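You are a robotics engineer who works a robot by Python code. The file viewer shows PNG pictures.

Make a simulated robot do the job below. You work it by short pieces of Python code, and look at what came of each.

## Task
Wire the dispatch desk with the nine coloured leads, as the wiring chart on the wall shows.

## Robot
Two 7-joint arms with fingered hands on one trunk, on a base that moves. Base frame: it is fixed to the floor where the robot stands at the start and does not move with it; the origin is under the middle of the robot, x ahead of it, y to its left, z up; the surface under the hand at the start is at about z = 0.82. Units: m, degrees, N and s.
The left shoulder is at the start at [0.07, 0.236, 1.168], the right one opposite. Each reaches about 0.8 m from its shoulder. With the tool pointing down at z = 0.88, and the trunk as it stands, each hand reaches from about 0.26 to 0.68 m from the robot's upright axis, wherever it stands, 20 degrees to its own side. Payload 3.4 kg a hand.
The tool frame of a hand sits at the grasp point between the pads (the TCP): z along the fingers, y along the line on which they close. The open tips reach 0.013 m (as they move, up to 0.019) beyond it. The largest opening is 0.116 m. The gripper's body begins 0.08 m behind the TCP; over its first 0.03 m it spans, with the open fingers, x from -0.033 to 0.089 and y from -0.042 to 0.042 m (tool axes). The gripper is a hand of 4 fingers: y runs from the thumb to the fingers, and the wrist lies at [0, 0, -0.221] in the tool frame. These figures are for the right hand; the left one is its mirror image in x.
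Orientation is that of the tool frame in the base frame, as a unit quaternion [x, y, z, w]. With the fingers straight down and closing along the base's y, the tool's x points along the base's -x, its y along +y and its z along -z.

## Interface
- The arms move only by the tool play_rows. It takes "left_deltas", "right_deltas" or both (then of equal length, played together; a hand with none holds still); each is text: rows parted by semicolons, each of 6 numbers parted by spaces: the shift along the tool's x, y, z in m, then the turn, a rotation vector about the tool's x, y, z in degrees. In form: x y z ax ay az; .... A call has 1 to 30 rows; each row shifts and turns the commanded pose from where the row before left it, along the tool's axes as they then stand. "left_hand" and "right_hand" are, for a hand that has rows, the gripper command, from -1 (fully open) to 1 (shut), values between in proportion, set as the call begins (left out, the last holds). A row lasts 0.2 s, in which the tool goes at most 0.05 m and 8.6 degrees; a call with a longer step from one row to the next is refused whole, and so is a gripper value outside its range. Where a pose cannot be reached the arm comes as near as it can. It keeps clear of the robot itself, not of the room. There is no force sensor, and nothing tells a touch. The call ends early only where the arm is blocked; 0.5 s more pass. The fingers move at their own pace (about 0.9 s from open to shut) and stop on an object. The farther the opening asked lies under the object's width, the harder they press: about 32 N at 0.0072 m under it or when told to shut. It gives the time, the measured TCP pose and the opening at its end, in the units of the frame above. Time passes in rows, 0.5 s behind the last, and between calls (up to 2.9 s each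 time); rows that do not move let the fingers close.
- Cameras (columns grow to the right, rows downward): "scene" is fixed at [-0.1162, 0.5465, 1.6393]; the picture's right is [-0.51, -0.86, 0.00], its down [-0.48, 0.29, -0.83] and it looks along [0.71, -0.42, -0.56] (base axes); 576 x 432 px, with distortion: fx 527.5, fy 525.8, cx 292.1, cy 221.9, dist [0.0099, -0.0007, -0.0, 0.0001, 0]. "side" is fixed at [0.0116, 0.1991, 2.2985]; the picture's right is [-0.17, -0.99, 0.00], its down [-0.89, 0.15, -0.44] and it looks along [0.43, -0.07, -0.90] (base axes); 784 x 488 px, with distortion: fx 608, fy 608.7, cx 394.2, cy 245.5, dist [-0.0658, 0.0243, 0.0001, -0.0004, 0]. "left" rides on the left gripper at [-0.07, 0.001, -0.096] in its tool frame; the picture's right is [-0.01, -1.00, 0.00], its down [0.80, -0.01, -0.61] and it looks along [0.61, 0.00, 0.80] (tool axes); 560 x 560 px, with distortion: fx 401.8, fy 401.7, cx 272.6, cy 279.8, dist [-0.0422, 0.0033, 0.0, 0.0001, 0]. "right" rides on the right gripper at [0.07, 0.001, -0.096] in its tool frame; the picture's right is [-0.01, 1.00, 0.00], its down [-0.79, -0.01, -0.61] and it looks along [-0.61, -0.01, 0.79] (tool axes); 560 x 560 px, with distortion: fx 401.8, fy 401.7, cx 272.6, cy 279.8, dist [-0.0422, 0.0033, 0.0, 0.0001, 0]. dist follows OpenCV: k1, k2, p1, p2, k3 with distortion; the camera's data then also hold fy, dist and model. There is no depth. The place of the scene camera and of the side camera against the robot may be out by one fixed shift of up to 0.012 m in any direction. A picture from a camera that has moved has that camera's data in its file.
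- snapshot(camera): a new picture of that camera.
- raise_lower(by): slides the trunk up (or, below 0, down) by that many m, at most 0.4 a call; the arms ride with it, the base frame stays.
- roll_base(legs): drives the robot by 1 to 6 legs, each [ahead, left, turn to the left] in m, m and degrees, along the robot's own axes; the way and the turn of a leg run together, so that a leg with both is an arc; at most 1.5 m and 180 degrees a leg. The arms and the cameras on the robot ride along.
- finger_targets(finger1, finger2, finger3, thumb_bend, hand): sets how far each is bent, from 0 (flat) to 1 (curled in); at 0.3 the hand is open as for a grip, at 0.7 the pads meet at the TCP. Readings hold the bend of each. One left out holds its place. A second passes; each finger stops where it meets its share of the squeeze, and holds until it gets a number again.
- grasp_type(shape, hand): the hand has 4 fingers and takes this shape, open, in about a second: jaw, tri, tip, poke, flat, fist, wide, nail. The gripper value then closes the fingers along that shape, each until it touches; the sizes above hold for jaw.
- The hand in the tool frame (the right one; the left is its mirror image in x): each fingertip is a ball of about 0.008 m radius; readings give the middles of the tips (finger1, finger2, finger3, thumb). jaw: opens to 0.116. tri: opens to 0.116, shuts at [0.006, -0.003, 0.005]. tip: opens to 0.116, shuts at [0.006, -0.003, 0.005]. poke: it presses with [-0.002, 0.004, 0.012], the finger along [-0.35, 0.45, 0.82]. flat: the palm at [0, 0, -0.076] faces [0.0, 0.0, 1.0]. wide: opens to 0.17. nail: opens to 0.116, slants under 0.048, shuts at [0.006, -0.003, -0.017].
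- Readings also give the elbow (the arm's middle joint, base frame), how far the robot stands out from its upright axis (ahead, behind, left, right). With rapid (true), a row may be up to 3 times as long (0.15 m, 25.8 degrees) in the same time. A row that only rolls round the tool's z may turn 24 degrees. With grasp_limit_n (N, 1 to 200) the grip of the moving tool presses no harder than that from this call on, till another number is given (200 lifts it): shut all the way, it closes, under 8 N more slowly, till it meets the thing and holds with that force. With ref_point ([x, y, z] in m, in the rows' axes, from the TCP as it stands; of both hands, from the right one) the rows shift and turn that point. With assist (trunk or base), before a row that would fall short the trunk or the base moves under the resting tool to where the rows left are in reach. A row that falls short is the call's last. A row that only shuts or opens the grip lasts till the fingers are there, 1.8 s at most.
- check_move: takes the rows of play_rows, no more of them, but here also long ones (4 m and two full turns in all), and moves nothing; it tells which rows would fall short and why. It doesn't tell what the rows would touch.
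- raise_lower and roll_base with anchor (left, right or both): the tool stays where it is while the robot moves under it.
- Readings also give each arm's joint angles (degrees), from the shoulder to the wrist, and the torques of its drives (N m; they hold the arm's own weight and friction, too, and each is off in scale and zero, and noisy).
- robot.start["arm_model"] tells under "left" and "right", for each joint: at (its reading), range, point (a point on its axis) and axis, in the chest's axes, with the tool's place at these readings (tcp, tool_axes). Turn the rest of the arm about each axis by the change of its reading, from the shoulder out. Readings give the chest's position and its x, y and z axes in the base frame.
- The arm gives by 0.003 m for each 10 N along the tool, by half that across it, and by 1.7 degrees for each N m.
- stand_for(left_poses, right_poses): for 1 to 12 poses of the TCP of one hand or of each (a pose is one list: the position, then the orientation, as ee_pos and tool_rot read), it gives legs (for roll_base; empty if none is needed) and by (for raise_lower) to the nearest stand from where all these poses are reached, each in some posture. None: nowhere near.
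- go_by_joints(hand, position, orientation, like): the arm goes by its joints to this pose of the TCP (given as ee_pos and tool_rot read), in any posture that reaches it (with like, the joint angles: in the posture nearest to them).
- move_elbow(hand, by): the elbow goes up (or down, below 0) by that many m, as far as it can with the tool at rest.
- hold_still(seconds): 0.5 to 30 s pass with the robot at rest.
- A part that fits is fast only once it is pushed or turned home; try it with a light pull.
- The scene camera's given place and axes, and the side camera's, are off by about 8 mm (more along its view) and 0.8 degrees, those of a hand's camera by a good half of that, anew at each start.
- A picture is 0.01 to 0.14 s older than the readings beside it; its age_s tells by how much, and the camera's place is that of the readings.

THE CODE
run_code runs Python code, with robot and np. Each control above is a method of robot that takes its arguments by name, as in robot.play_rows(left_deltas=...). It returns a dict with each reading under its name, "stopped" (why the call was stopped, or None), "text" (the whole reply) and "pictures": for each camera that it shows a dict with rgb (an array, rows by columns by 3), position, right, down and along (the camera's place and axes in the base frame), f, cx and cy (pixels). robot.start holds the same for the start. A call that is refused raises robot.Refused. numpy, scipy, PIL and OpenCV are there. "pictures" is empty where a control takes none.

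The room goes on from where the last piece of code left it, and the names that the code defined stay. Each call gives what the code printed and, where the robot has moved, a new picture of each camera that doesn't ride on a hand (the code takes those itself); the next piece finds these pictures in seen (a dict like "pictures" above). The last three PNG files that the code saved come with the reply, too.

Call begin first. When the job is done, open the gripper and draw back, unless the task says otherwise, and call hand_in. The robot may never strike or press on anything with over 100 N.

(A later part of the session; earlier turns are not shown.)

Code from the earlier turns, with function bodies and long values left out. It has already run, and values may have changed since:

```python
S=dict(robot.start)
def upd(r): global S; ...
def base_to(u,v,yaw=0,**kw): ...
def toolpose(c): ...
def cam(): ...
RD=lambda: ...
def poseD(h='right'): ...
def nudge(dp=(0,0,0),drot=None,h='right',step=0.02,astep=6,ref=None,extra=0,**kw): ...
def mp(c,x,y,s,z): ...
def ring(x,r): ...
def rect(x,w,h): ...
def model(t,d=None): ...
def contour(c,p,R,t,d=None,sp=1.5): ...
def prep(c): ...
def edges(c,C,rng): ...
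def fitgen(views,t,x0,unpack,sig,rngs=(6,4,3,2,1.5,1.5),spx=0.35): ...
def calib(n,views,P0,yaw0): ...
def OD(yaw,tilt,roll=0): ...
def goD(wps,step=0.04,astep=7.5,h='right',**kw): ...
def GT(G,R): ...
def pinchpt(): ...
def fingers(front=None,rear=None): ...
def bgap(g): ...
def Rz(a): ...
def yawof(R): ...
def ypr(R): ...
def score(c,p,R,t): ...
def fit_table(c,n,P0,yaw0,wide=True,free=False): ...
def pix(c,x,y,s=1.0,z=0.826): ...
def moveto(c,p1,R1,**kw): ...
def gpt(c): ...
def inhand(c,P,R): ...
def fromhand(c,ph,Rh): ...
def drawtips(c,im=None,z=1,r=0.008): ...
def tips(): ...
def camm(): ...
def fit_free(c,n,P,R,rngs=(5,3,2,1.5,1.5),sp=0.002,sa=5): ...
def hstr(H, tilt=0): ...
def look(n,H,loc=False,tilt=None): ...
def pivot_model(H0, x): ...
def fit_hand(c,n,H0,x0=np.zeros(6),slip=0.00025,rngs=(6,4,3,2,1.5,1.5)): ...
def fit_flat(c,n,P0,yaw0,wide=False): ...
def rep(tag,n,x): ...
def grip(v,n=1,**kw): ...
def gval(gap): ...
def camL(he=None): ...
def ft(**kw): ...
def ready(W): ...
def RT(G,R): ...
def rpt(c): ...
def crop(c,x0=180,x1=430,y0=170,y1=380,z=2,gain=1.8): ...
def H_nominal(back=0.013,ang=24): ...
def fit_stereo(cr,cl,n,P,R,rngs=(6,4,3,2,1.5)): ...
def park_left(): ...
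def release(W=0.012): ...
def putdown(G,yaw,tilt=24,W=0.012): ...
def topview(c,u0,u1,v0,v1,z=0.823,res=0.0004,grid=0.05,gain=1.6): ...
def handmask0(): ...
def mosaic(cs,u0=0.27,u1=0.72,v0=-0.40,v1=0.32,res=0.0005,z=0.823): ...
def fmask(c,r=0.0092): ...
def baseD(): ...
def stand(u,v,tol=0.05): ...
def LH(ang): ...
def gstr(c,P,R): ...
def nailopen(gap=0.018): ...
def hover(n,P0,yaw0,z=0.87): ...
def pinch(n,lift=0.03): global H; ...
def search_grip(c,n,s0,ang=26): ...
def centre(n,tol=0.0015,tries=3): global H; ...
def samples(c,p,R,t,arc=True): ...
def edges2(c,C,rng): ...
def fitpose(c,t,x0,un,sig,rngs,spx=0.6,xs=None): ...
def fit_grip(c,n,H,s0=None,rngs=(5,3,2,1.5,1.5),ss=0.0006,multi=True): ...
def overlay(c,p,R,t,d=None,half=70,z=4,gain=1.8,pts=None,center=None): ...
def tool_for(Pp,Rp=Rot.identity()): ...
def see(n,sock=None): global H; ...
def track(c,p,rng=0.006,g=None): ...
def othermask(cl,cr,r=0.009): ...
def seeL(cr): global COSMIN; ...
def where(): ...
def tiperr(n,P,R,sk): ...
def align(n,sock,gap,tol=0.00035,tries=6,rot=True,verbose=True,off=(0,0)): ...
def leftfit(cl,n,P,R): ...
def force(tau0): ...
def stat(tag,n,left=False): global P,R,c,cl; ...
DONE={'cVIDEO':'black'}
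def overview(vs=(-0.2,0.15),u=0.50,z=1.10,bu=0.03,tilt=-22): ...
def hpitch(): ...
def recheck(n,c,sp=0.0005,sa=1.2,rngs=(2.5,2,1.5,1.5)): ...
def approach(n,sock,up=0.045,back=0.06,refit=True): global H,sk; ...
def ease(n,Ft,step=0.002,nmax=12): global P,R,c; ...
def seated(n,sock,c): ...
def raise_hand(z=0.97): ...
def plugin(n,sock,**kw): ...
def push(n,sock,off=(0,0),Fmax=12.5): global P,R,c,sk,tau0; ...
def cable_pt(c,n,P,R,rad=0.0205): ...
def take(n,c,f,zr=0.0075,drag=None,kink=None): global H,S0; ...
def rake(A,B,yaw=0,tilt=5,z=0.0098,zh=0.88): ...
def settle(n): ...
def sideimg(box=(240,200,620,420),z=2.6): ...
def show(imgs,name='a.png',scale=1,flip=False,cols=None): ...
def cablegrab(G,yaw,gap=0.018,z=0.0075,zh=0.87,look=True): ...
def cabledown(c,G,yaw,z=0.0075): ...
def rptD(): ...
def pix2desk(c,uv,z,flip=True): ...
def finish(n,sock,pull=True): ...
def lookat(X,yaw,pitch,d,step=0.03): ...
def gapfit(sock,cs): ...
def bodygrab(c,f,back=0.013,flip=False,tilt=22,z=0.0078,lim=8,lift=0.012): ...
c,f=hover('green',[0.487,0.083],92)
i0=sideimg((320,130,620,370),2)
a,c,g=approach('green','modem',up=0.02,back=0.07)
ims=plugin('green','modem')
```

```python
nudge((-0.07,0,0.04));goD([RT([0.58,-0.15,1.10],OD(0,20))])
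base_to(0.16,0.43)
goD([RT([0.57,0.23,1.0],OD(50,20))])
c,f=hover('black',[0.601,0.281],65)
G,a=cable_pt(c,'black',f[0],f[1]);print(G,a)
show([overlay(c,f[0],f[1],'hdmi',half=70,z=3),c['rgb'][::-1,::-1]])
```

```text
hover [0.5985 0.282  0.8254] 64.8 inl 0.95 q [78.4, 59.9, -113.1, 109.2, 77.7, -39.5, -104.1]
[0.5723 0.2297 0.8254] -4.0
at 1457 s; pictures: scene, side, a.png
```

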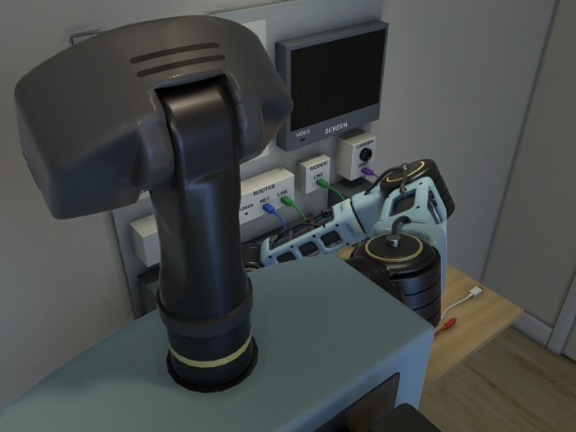

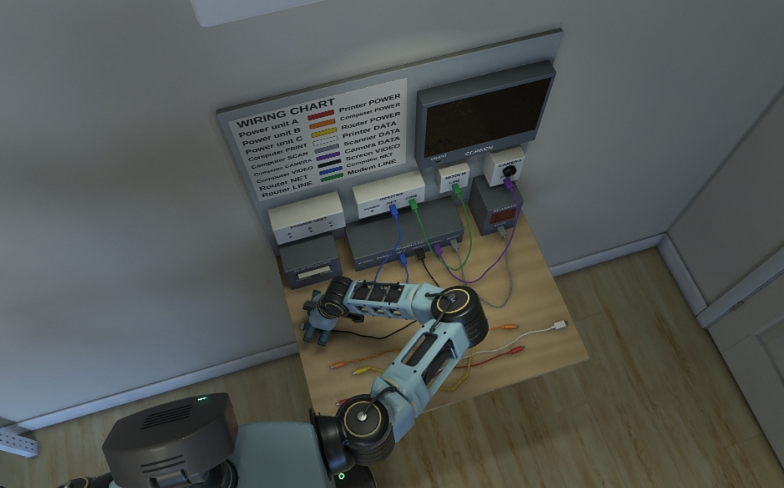

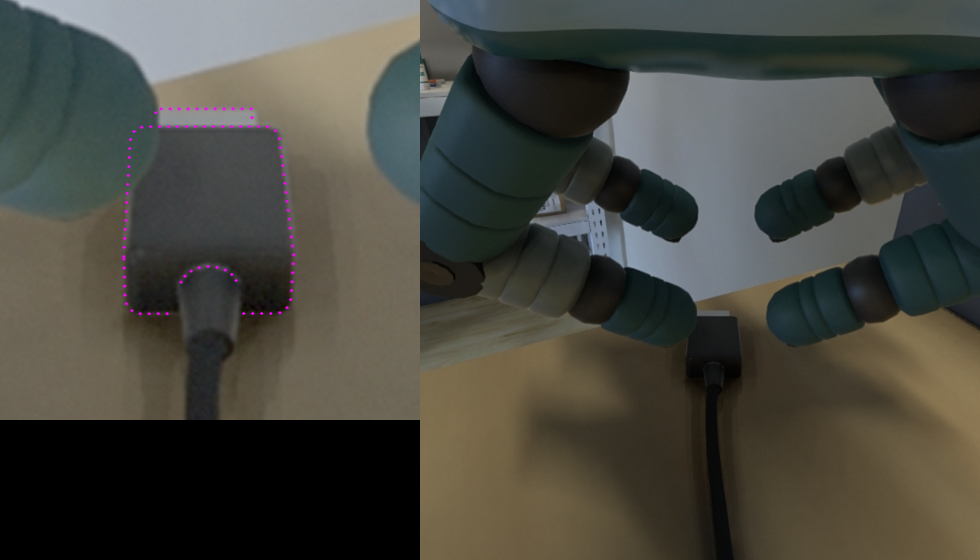

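```python
ims=take('black',c,f);ims+=settle('black');ims+=pinch('black');show(ims[1:],cols=4)
```

```text
kink -4.0 xr [0.0564 0.0579] zr 0.8307
centre q [ 11.6 -10.8   0.9] ypr(27) [-13.1   1.4   5.2] lat -10.5 0.9 77 z 0.8305
[[-19.5, 19.9, 4.5], [-18.3, -19.2, 4.1]]
centre q [11.5 -2.   0.5] ypr(27) [-1.   1.7  0.9] lat -2.1 0.96 82 z 0.8304
held q [11.6 -1.9 -1. ] ypr(27) [-0.6  4.  -0.4] 0.98 55 [[19.3, 6.9, -17.0], [-19.1, 14.5, 7.7], [-18.8, -17.2, 6.0], [19.7, -4.6, -16.9]]
at 1470 s; pictures: scene, side, a.png
```

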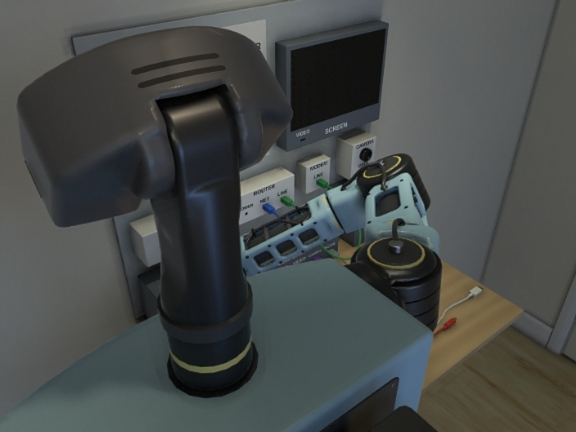

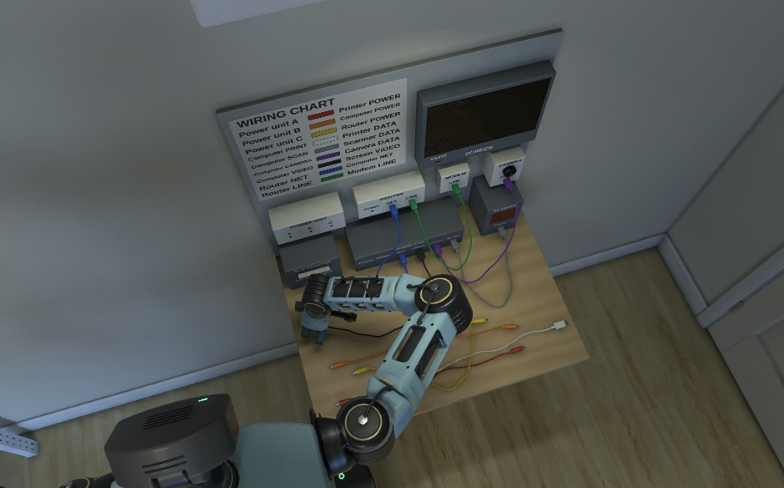

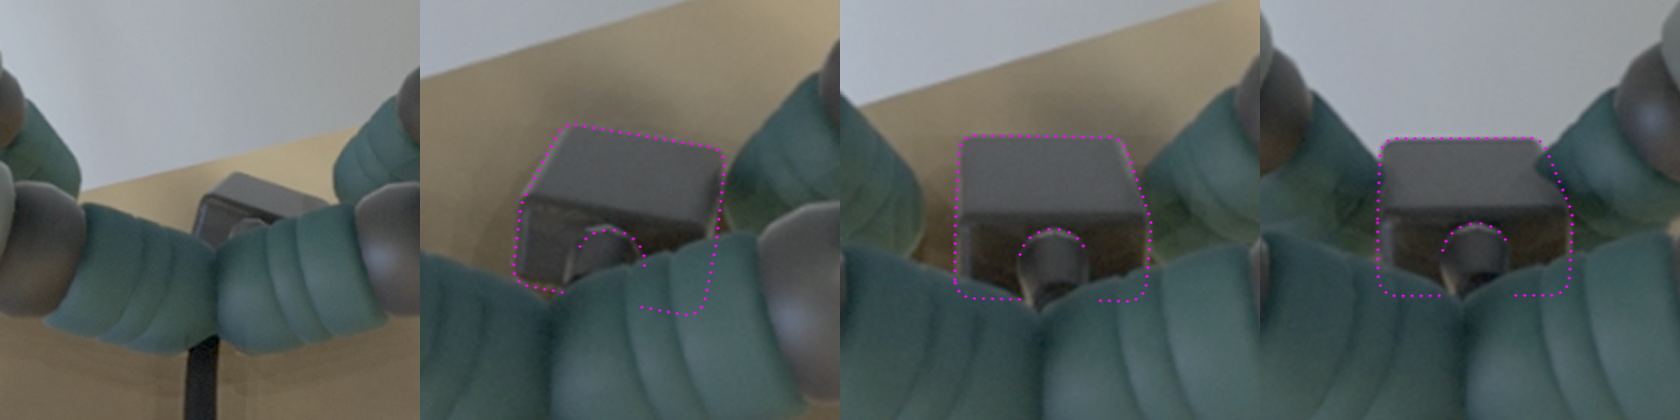

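```python
goD([GT([0.56,0.24,0.96],OD(50,16))],step=0.018,astep=5)
base_to(0.03,0.25,anchor='right')
goD([GT([0.50,0.15,1.04],OD(30,20)),GT([0.48,0.02,1.10],OD(5,26))],step=0.018,astep=5)
upd(robot.raise_lower(by=0.08))
base_to(0.05,0.05,anchor='right')
goD([GT([0.53,-0.19,1.17],OD(-5,28))],step=0.018,astep=5)
i0=sideimg((320,130,620,370),2)
goD([GT([0.62,-0.16,1.12],OD(0,30))],step=0.018,astep=5)
base_to(0.17,0.05,anchor='right')
c,g=see('black');print(gstr(c,*g[:2]),g[2]['inl'],g[2]['N'],c['n'],S['right_joint angles'],S['chest position'])
show([overlay(c,*g[:2],'hdmi',half=55,z=4),c['rgb'][::-1,::-1],i0,sideimg((320,130,620,370),2)],cols=2)
```

```text
q [11.6 -2.2 -1. ] ypr(27) [-1.3  4.  -0.2] 0.896551724137931 52 35 [98.0, 70.1, -105.0, 139.8, 57.0, -73.7, -14.6] [0.1594, 0.0739, 1.3349]
at 1496 s; pictures: scene, side, a.png
```

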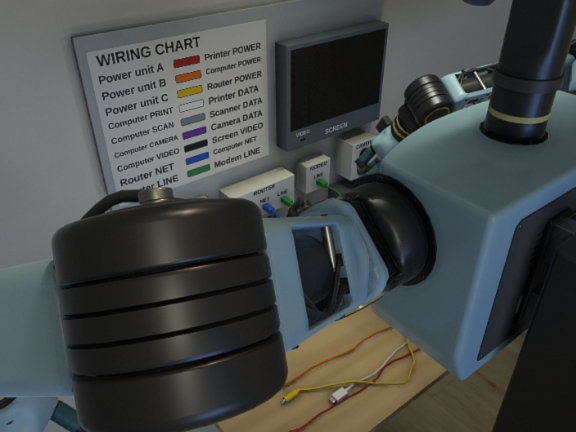

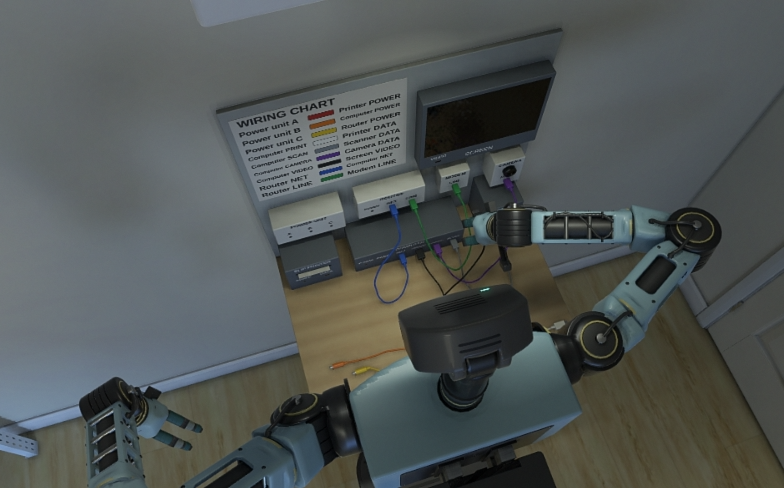

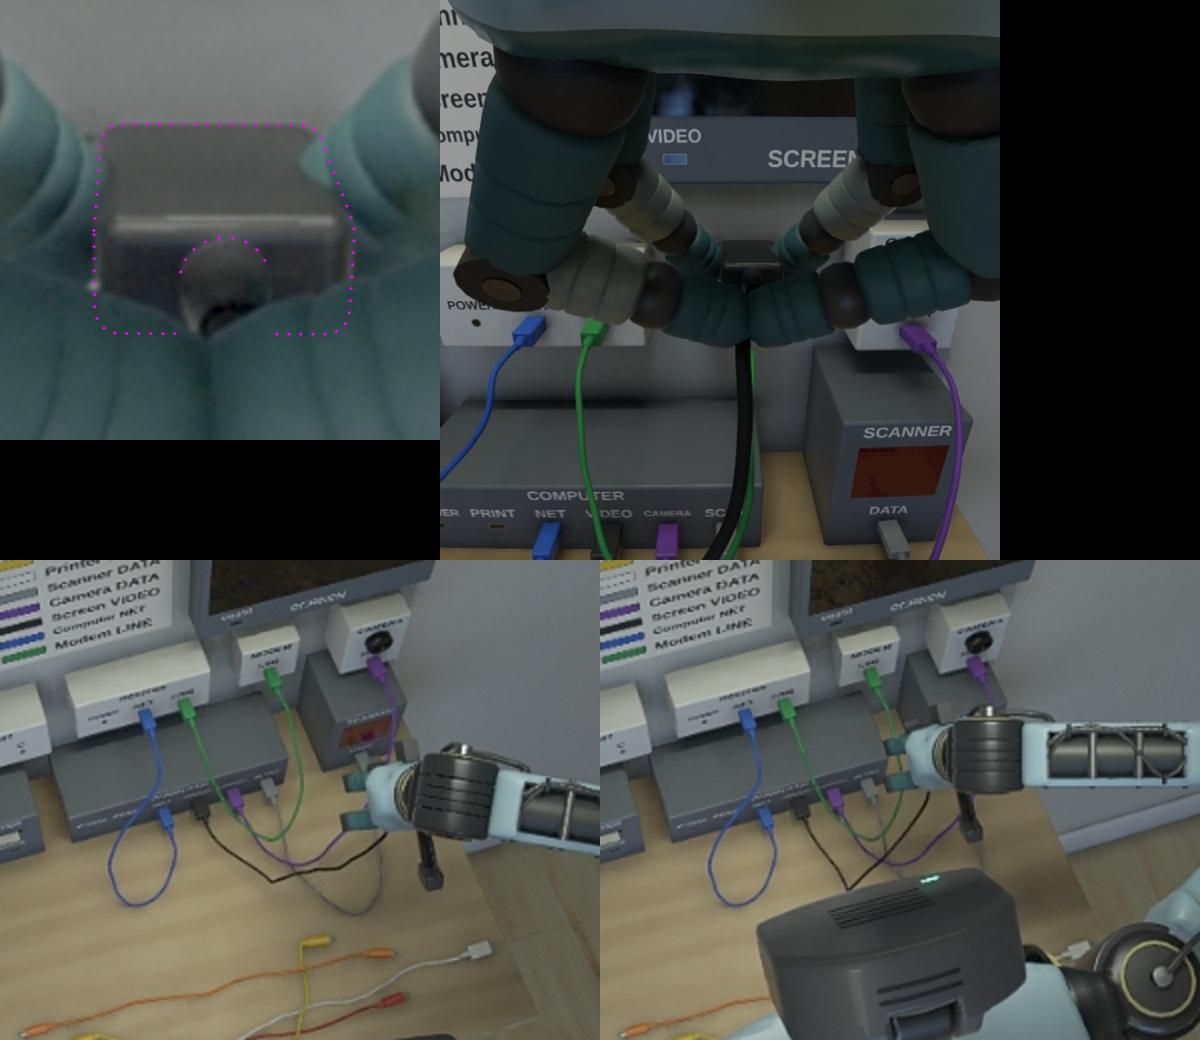

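```python
a,c,g=approach('black','video',up=0.0,back=0.07,refit=False);show(a+[sideimg((320,100,620,340),2)])
```

```text
high q [11.6 -2.2 -1. ] ypr(27) [-1.3  4.  -0.2] -> q [11.6 -2.3 -0.9] ypr(27) [-2.1  3.5 -0.4] 0.95 55 18 q [97.5, 53.6, -100.5, 121.8, 61.9, -72.6, -17.8]
align 1 n 28 gap 21.6 tip err [-0.18  0.36] ang [-0.1  0.1 -0. ]
near dtip [0.01 0.06 0.15] q [11.6 -2.1 -1. ] ypr(27) [-1.3  3.7 -0. ] 0.95 53 17
at 1503 s; pictures: scene, side, a.png
```

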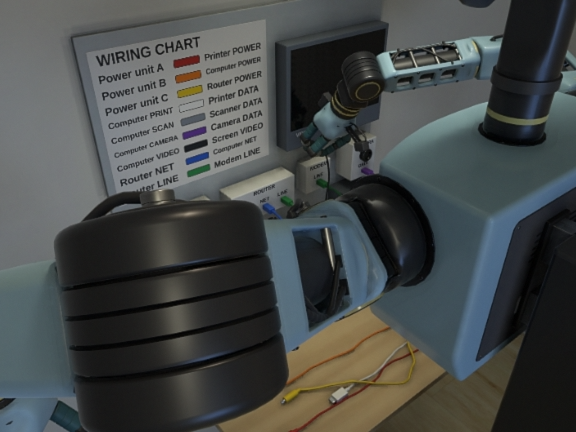

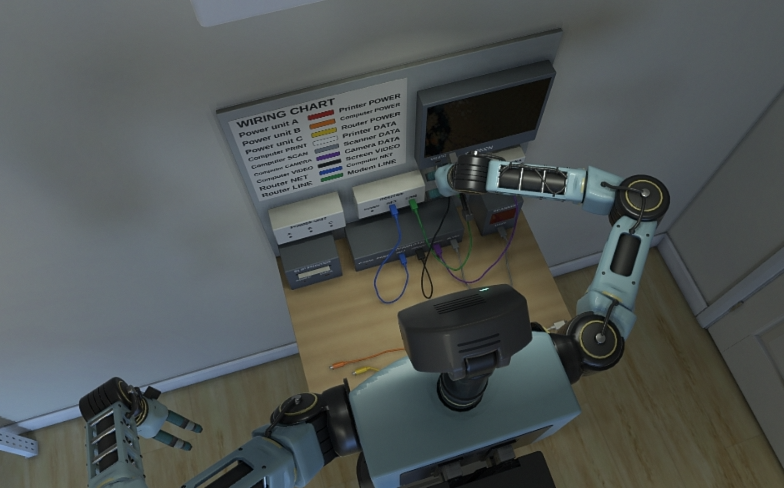

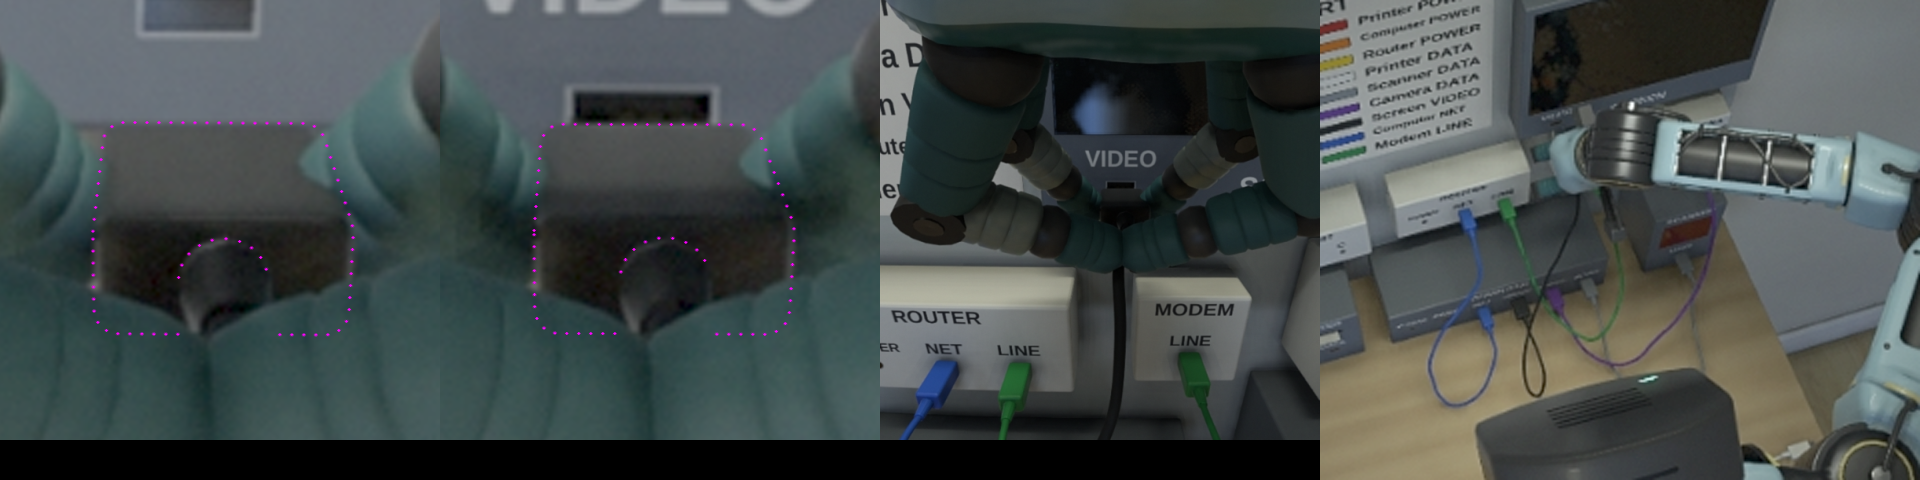

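```python
ims=plugin('black','video');print(DONE);show(ims+[sideimg((320,100,620,340),2)])
```

```text
align 1 n 28 gap 15.3 tip err [0.19 0.01] ang [-0.   0.1 -0. ]
11.0(0.1,0.0)F1 10.4(-0.1,-0.1)F2 9.5(-0.1,0.5)F2 8.5(-0.5,0.6)F6 7.5(-0.3,0.2)F6 6.7(-0.1,0.1)F8 5.9(-0.2,0.7)F10 5.3(0.0,0.4)F12 2.3(-0.1,-0.1)F9 SNAP 1.2(0.1,0.7)F9 1.0(0.3,0.5)F10 OK
1.4/F5 1.5/F4 1.7/F3 2.0/F-1 2.7/F-6
pull gave mm 1.7
2.7/F-3 2.4/F1 2.0/F2
video black out by mm -0.45 inl 0.84 116 labels 28
{'cVIDEO': 'black', 'cNET': 'blue', 'scanner': 'grey', 'cSCAN': 'grey', 'cCAMERA': 'purple', 'camera': 'purple', 'rNET': 'blue', 'rLINE': 'green', 'modem': 'green', 'video': 'black'}
at 1519 s; pictures: scene, side, a.png
```

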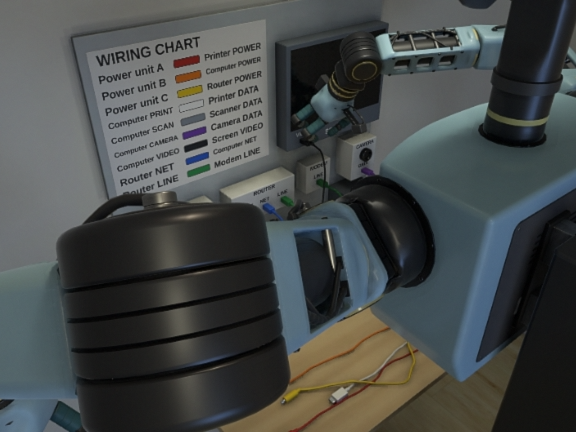

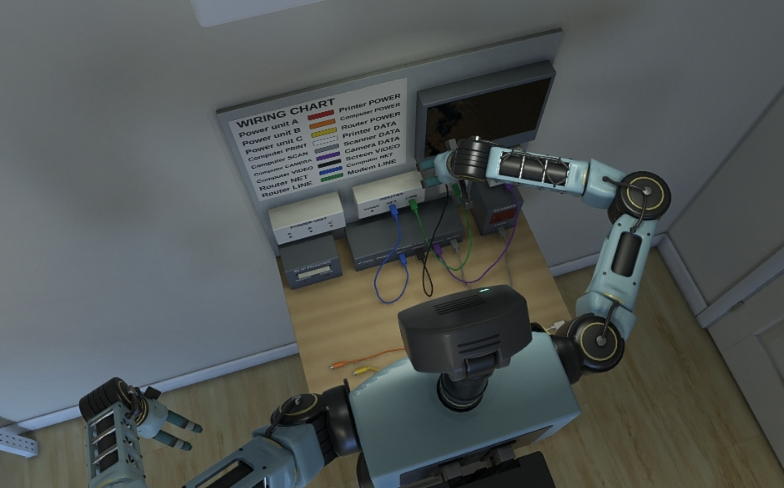

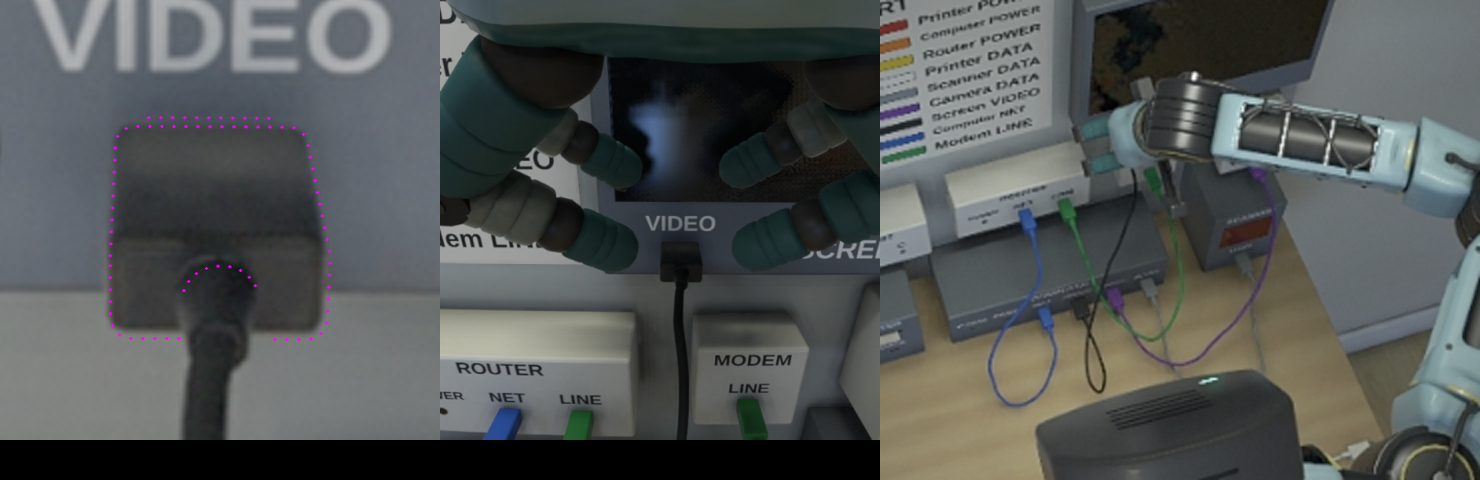

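```python
nudge((-0.07,0,0.03));goD([RT([0.58,-0.05,1.18],OD(0,25))])
base_to(0.17,0.27)
upd(robot.raise_lower(by=-0.08))
nailopen(0.012);ft(finger2=.45,finger3=.45);ft(finger2=.68,finger3=.68)
goD([GT([0.62,0.17,1.0],OD(0,28)),GT([0.655,0.17,0.87],OD(0,28))])
c0=camm()
goD([GT([0.657,0.10,0.855],OD(0,28))],step=0.012);c1=camm()
goD([GT([0.657,0.035,0.857],OD(0,28))],step=0.01);c2=camm()
print(S['right_joint angles'])
show([c0['rgb'][::-1,::-1],c1['rgb'][::-1,::-1],c2['rgb'][::-1,::-1],sideimg((300,170,520,340),3)])
```

```text
[83.4, 56.0, -122.8, 114.5, 34.1, -50.1, -4.2]
at 1535 s; pictures: scene, side, a.png
```

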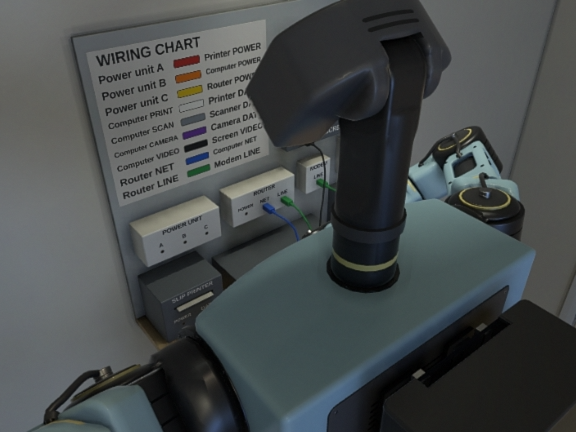

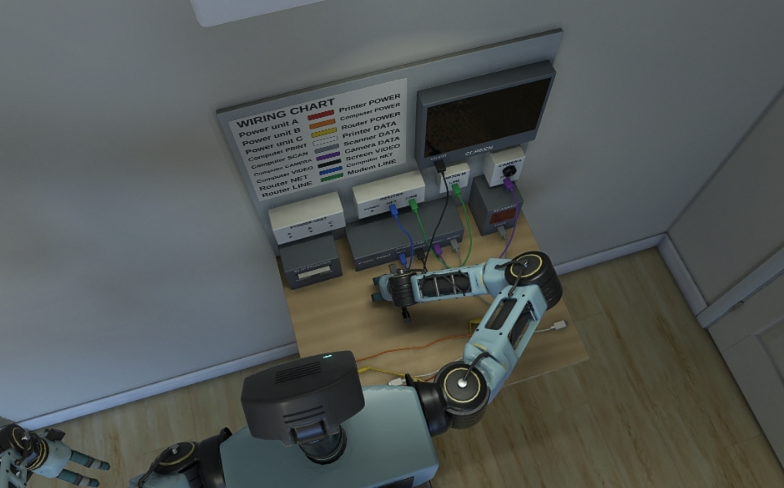

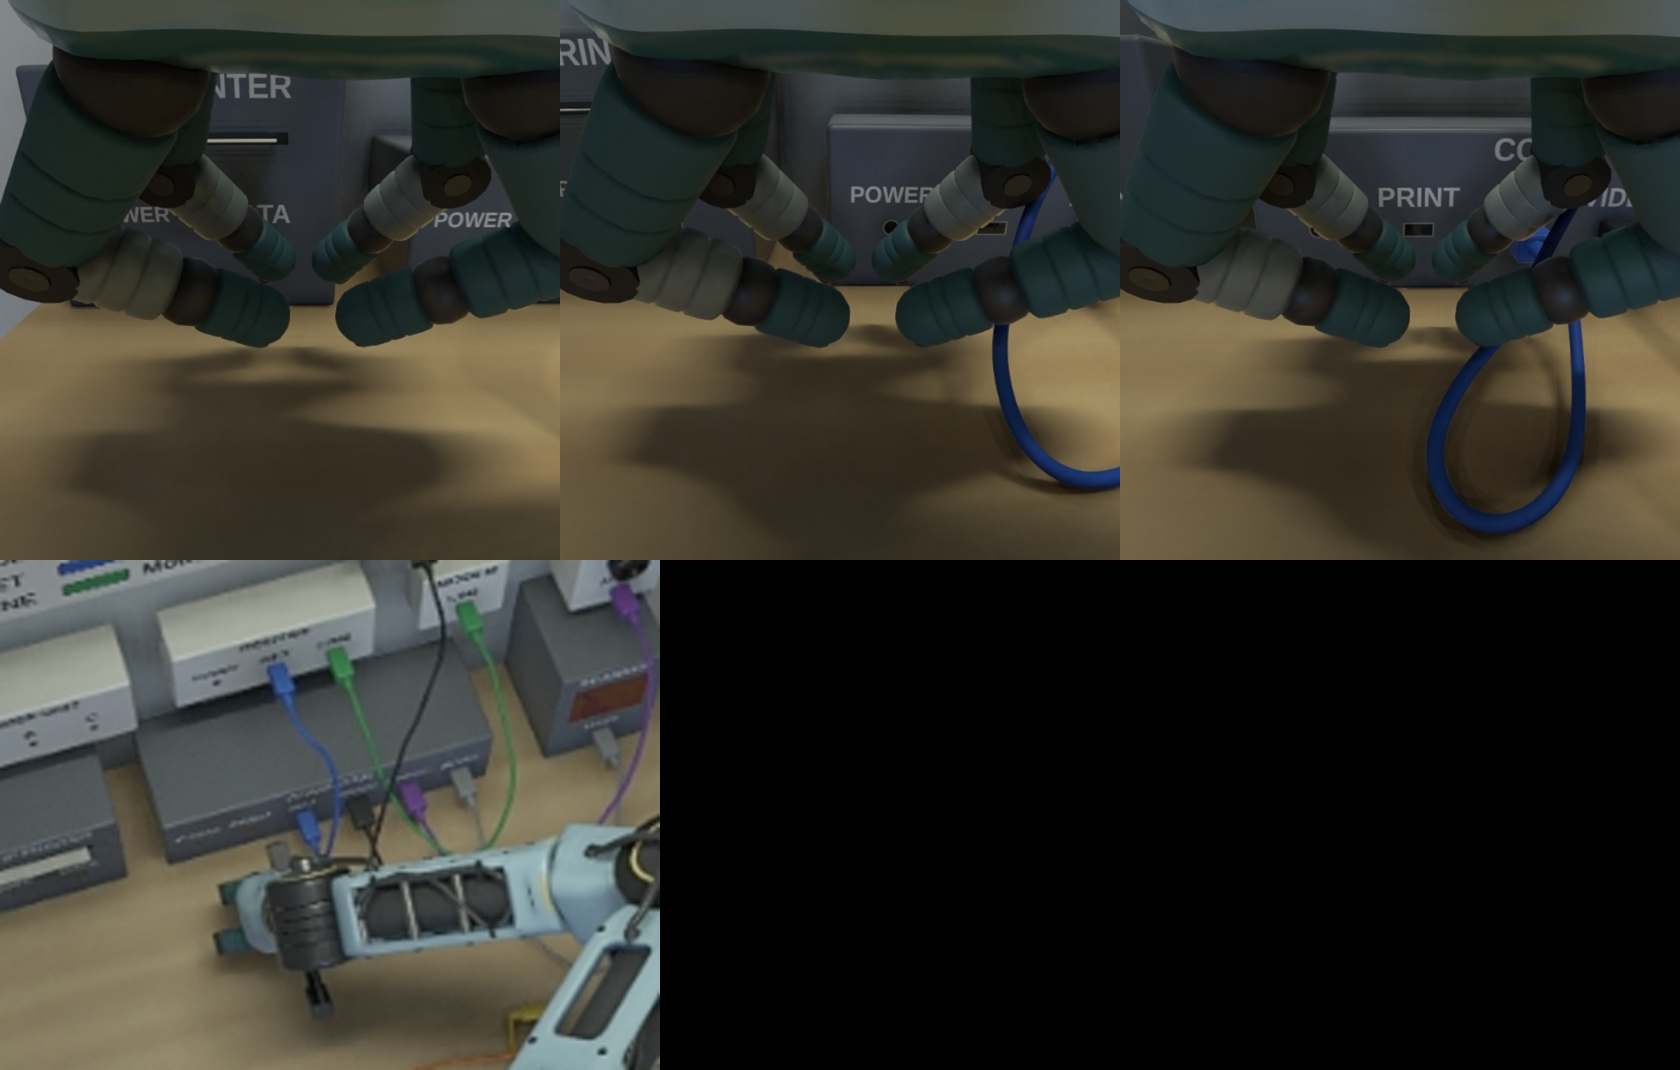

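```python
goD([GT([0.657,0.025,0.857],OD(0,28))],step=0.01);upd(robot.hold_still(seconds=3))
goD([GT([0.645,0.14,0.865],OD(0,28)),GT([0.58,0.15,1.0],OD(0,22))],step=0.02)
i0=sideimg((300,170,520,340),3)
base_to(0.0,-0.10)
goD([RT([0.42,-0.28,1.0],OD(-50,15))])
c,f=hover('white',[0.409,-0.357],-90)
G,a=cable_pt(c,'white',f[0],f[1]);print(G,a)
show([i0,overlay(c,f[0],f[1],'usb',half=70,z=3),c['rgb'][::-1,::-1],sideimg((280,170,620,430),2.6)])
```

```text
hover [ 0.4089 -0.3537  0.8248] -90.5 inl 1.0 q [78.6, 39.3, -110.1, 105.0, 65.6, -87.6, 72.0]
[ 0.4082 -0.2953  0.8248] 3.5
at 1552 s; pictures: scene, side, a.png
```

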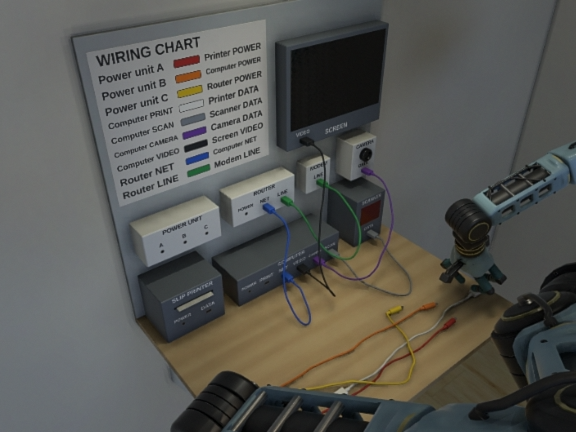

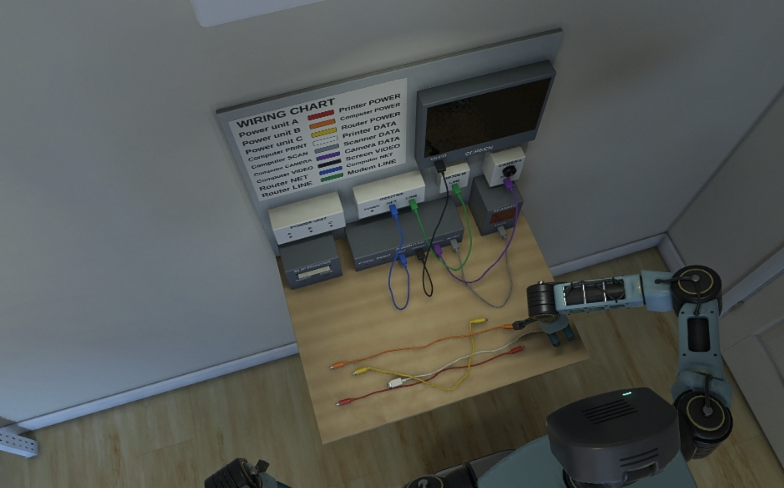

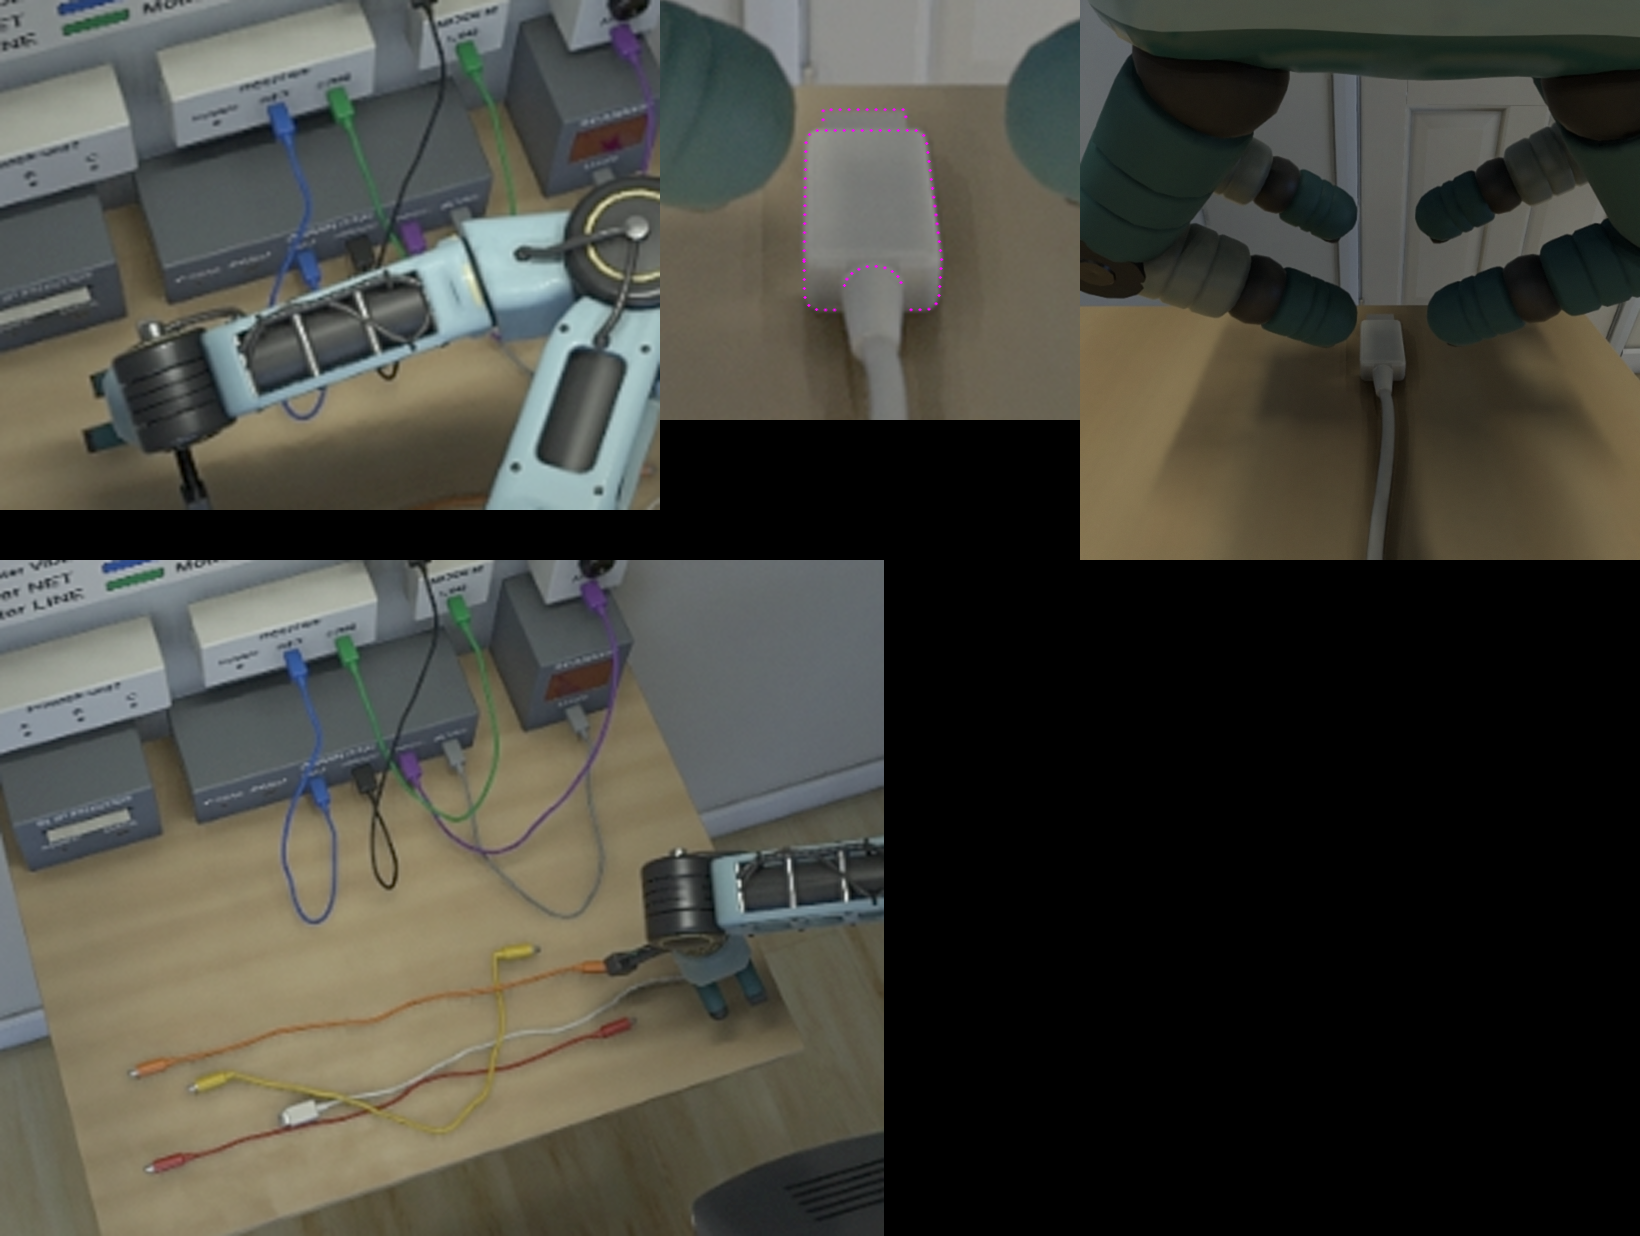

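```python
ims=take('white',c,f);ims+=settle('white');ims+=pinch('white',lift=0.02);show(ims[1:],cols=4)
```

```text
kink 3.5 xr [0.0583 0.0586] zr 0.8311
centre q [13.5 -2.3  1. ] ypr(27) [-6.5 -0.7  1. ] lat -2.4 0.9 93 z 0.8288
[[-19.3, 16.3, 4.5], [-18.8, -16.7, 3.8]]
centre q [13.2 -0.1  1.3] ypr(27) [-2.9 -0.8 -0.2] lat -0.1 0.85 61 z 0.8293
held q [12.9  2.3 -0.2] ypr(27) [0.7 2.1 0.4] 0.92 45 [[19.3, 7.2, -17.3], [-19.0, 15.7, 5.2], [-19.2, -11.9, 5.8], [18.0, -5.6, -16.9]]
at 1566 s; pictures: scene, side, a.png
```

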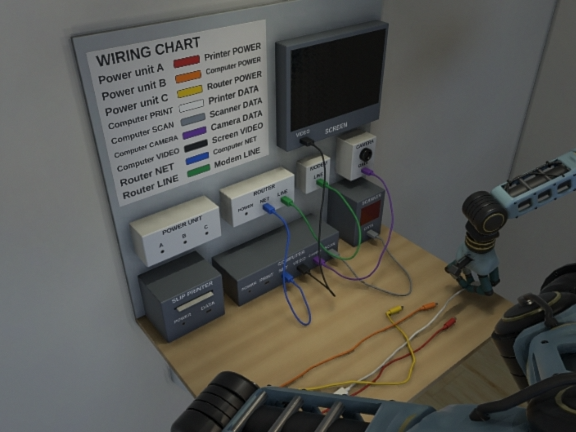

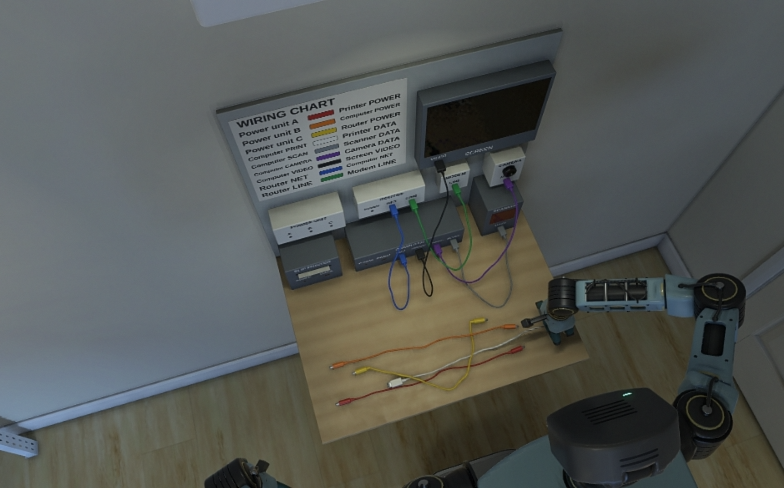

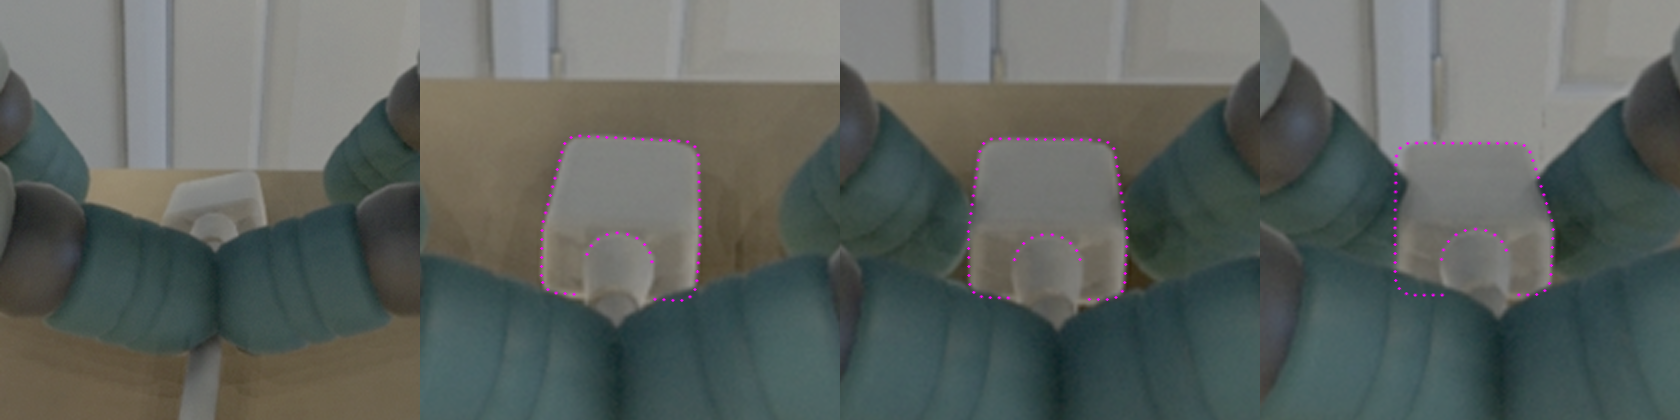

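```python
box=(300,280,600,420)
nudge((0.008,-0.09,0),step=0.012);i0=sideimg(box,3)
base_to(0.0,-0.28,anchor='right')
nudge((0.004,-0.09,0),step=0.012);i1=sideimg(box,3)
nudge((0.0,-0.075,0),step=0.012);i2=sideimg(box,3)
print(pinchpt(),S['right_joint angles'])
show([i0,i1,i2])
```

```text
[ 0.4194 -0.5926  0.849 ] [76.1, 58.0, -106.2, 105.9, 67.9, -72.2, 52.9]
at 1580 s; pictures: scene, side, a.png
```

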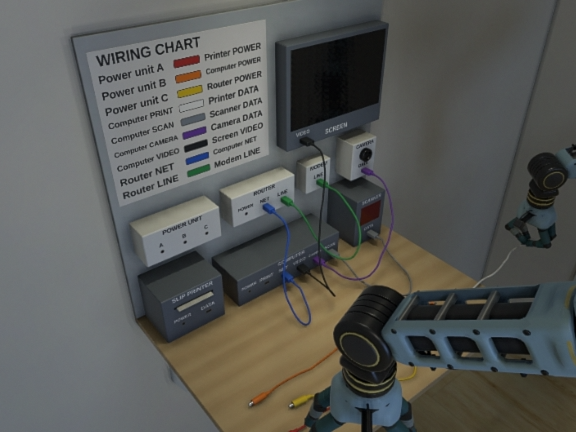

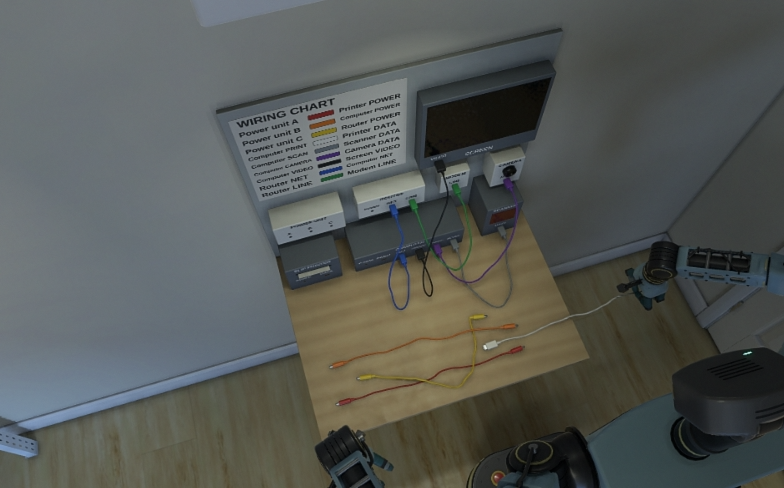

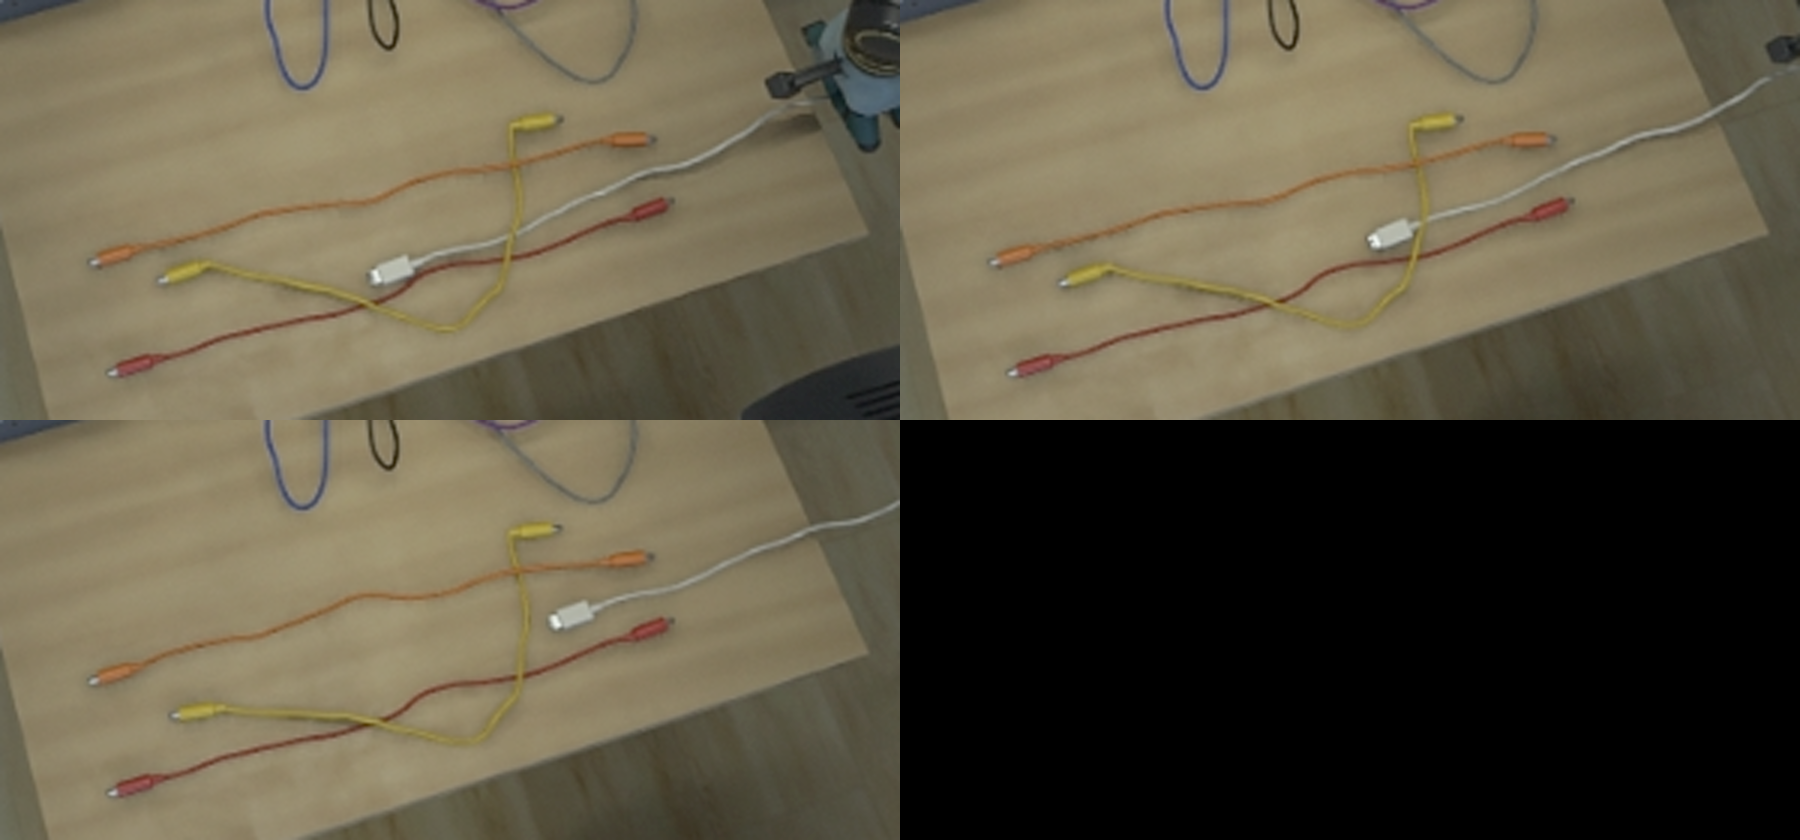

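```python
print(poseD('left')[0],S['trunk travel left (down, up)'])
goD([GT([0.42,-0.58,0.94],OD(-90,12))],step=0.015)
upd(robot.raise_lower(by=0.04))
goD([GT([0.42,-0.52,1.07],OD(-90,12))],step=0.015)
upd(robot.raise_lower(by=0.05))
base_to(-0.05,-0.20,anchor='right')
goD([GT([0.42,-0.40,1.19],OD(-90,12))],step=0.012)
upd(robot.raise_lower(by=0.04))
i0=sideimg((300,200,700,420),2.4)
goD([GT([0.42,-0.32,1.255],OD(-90,12)),GT([0.42,-0.30,1.32],OD(-90,12))],step=0.007)
print(pinchpt(),S['right_joint angles'],S['trunk travel left (down, up)'])
upd(robot.hold_still(seconds=1))
show([i0,sideimg((300,200,700,420),2.4)])
```

```text
[0.2215 0.2355 1.0251] [-0.76, 0.18]
[ 0.4193 -0.301   1.321 ] [117.0, 17.7, -97.4, 81.8, 109.8, -105.3, 61.8] [-0.89, 0.05]
at 1603 s; pictures: scene, side, a.png
```

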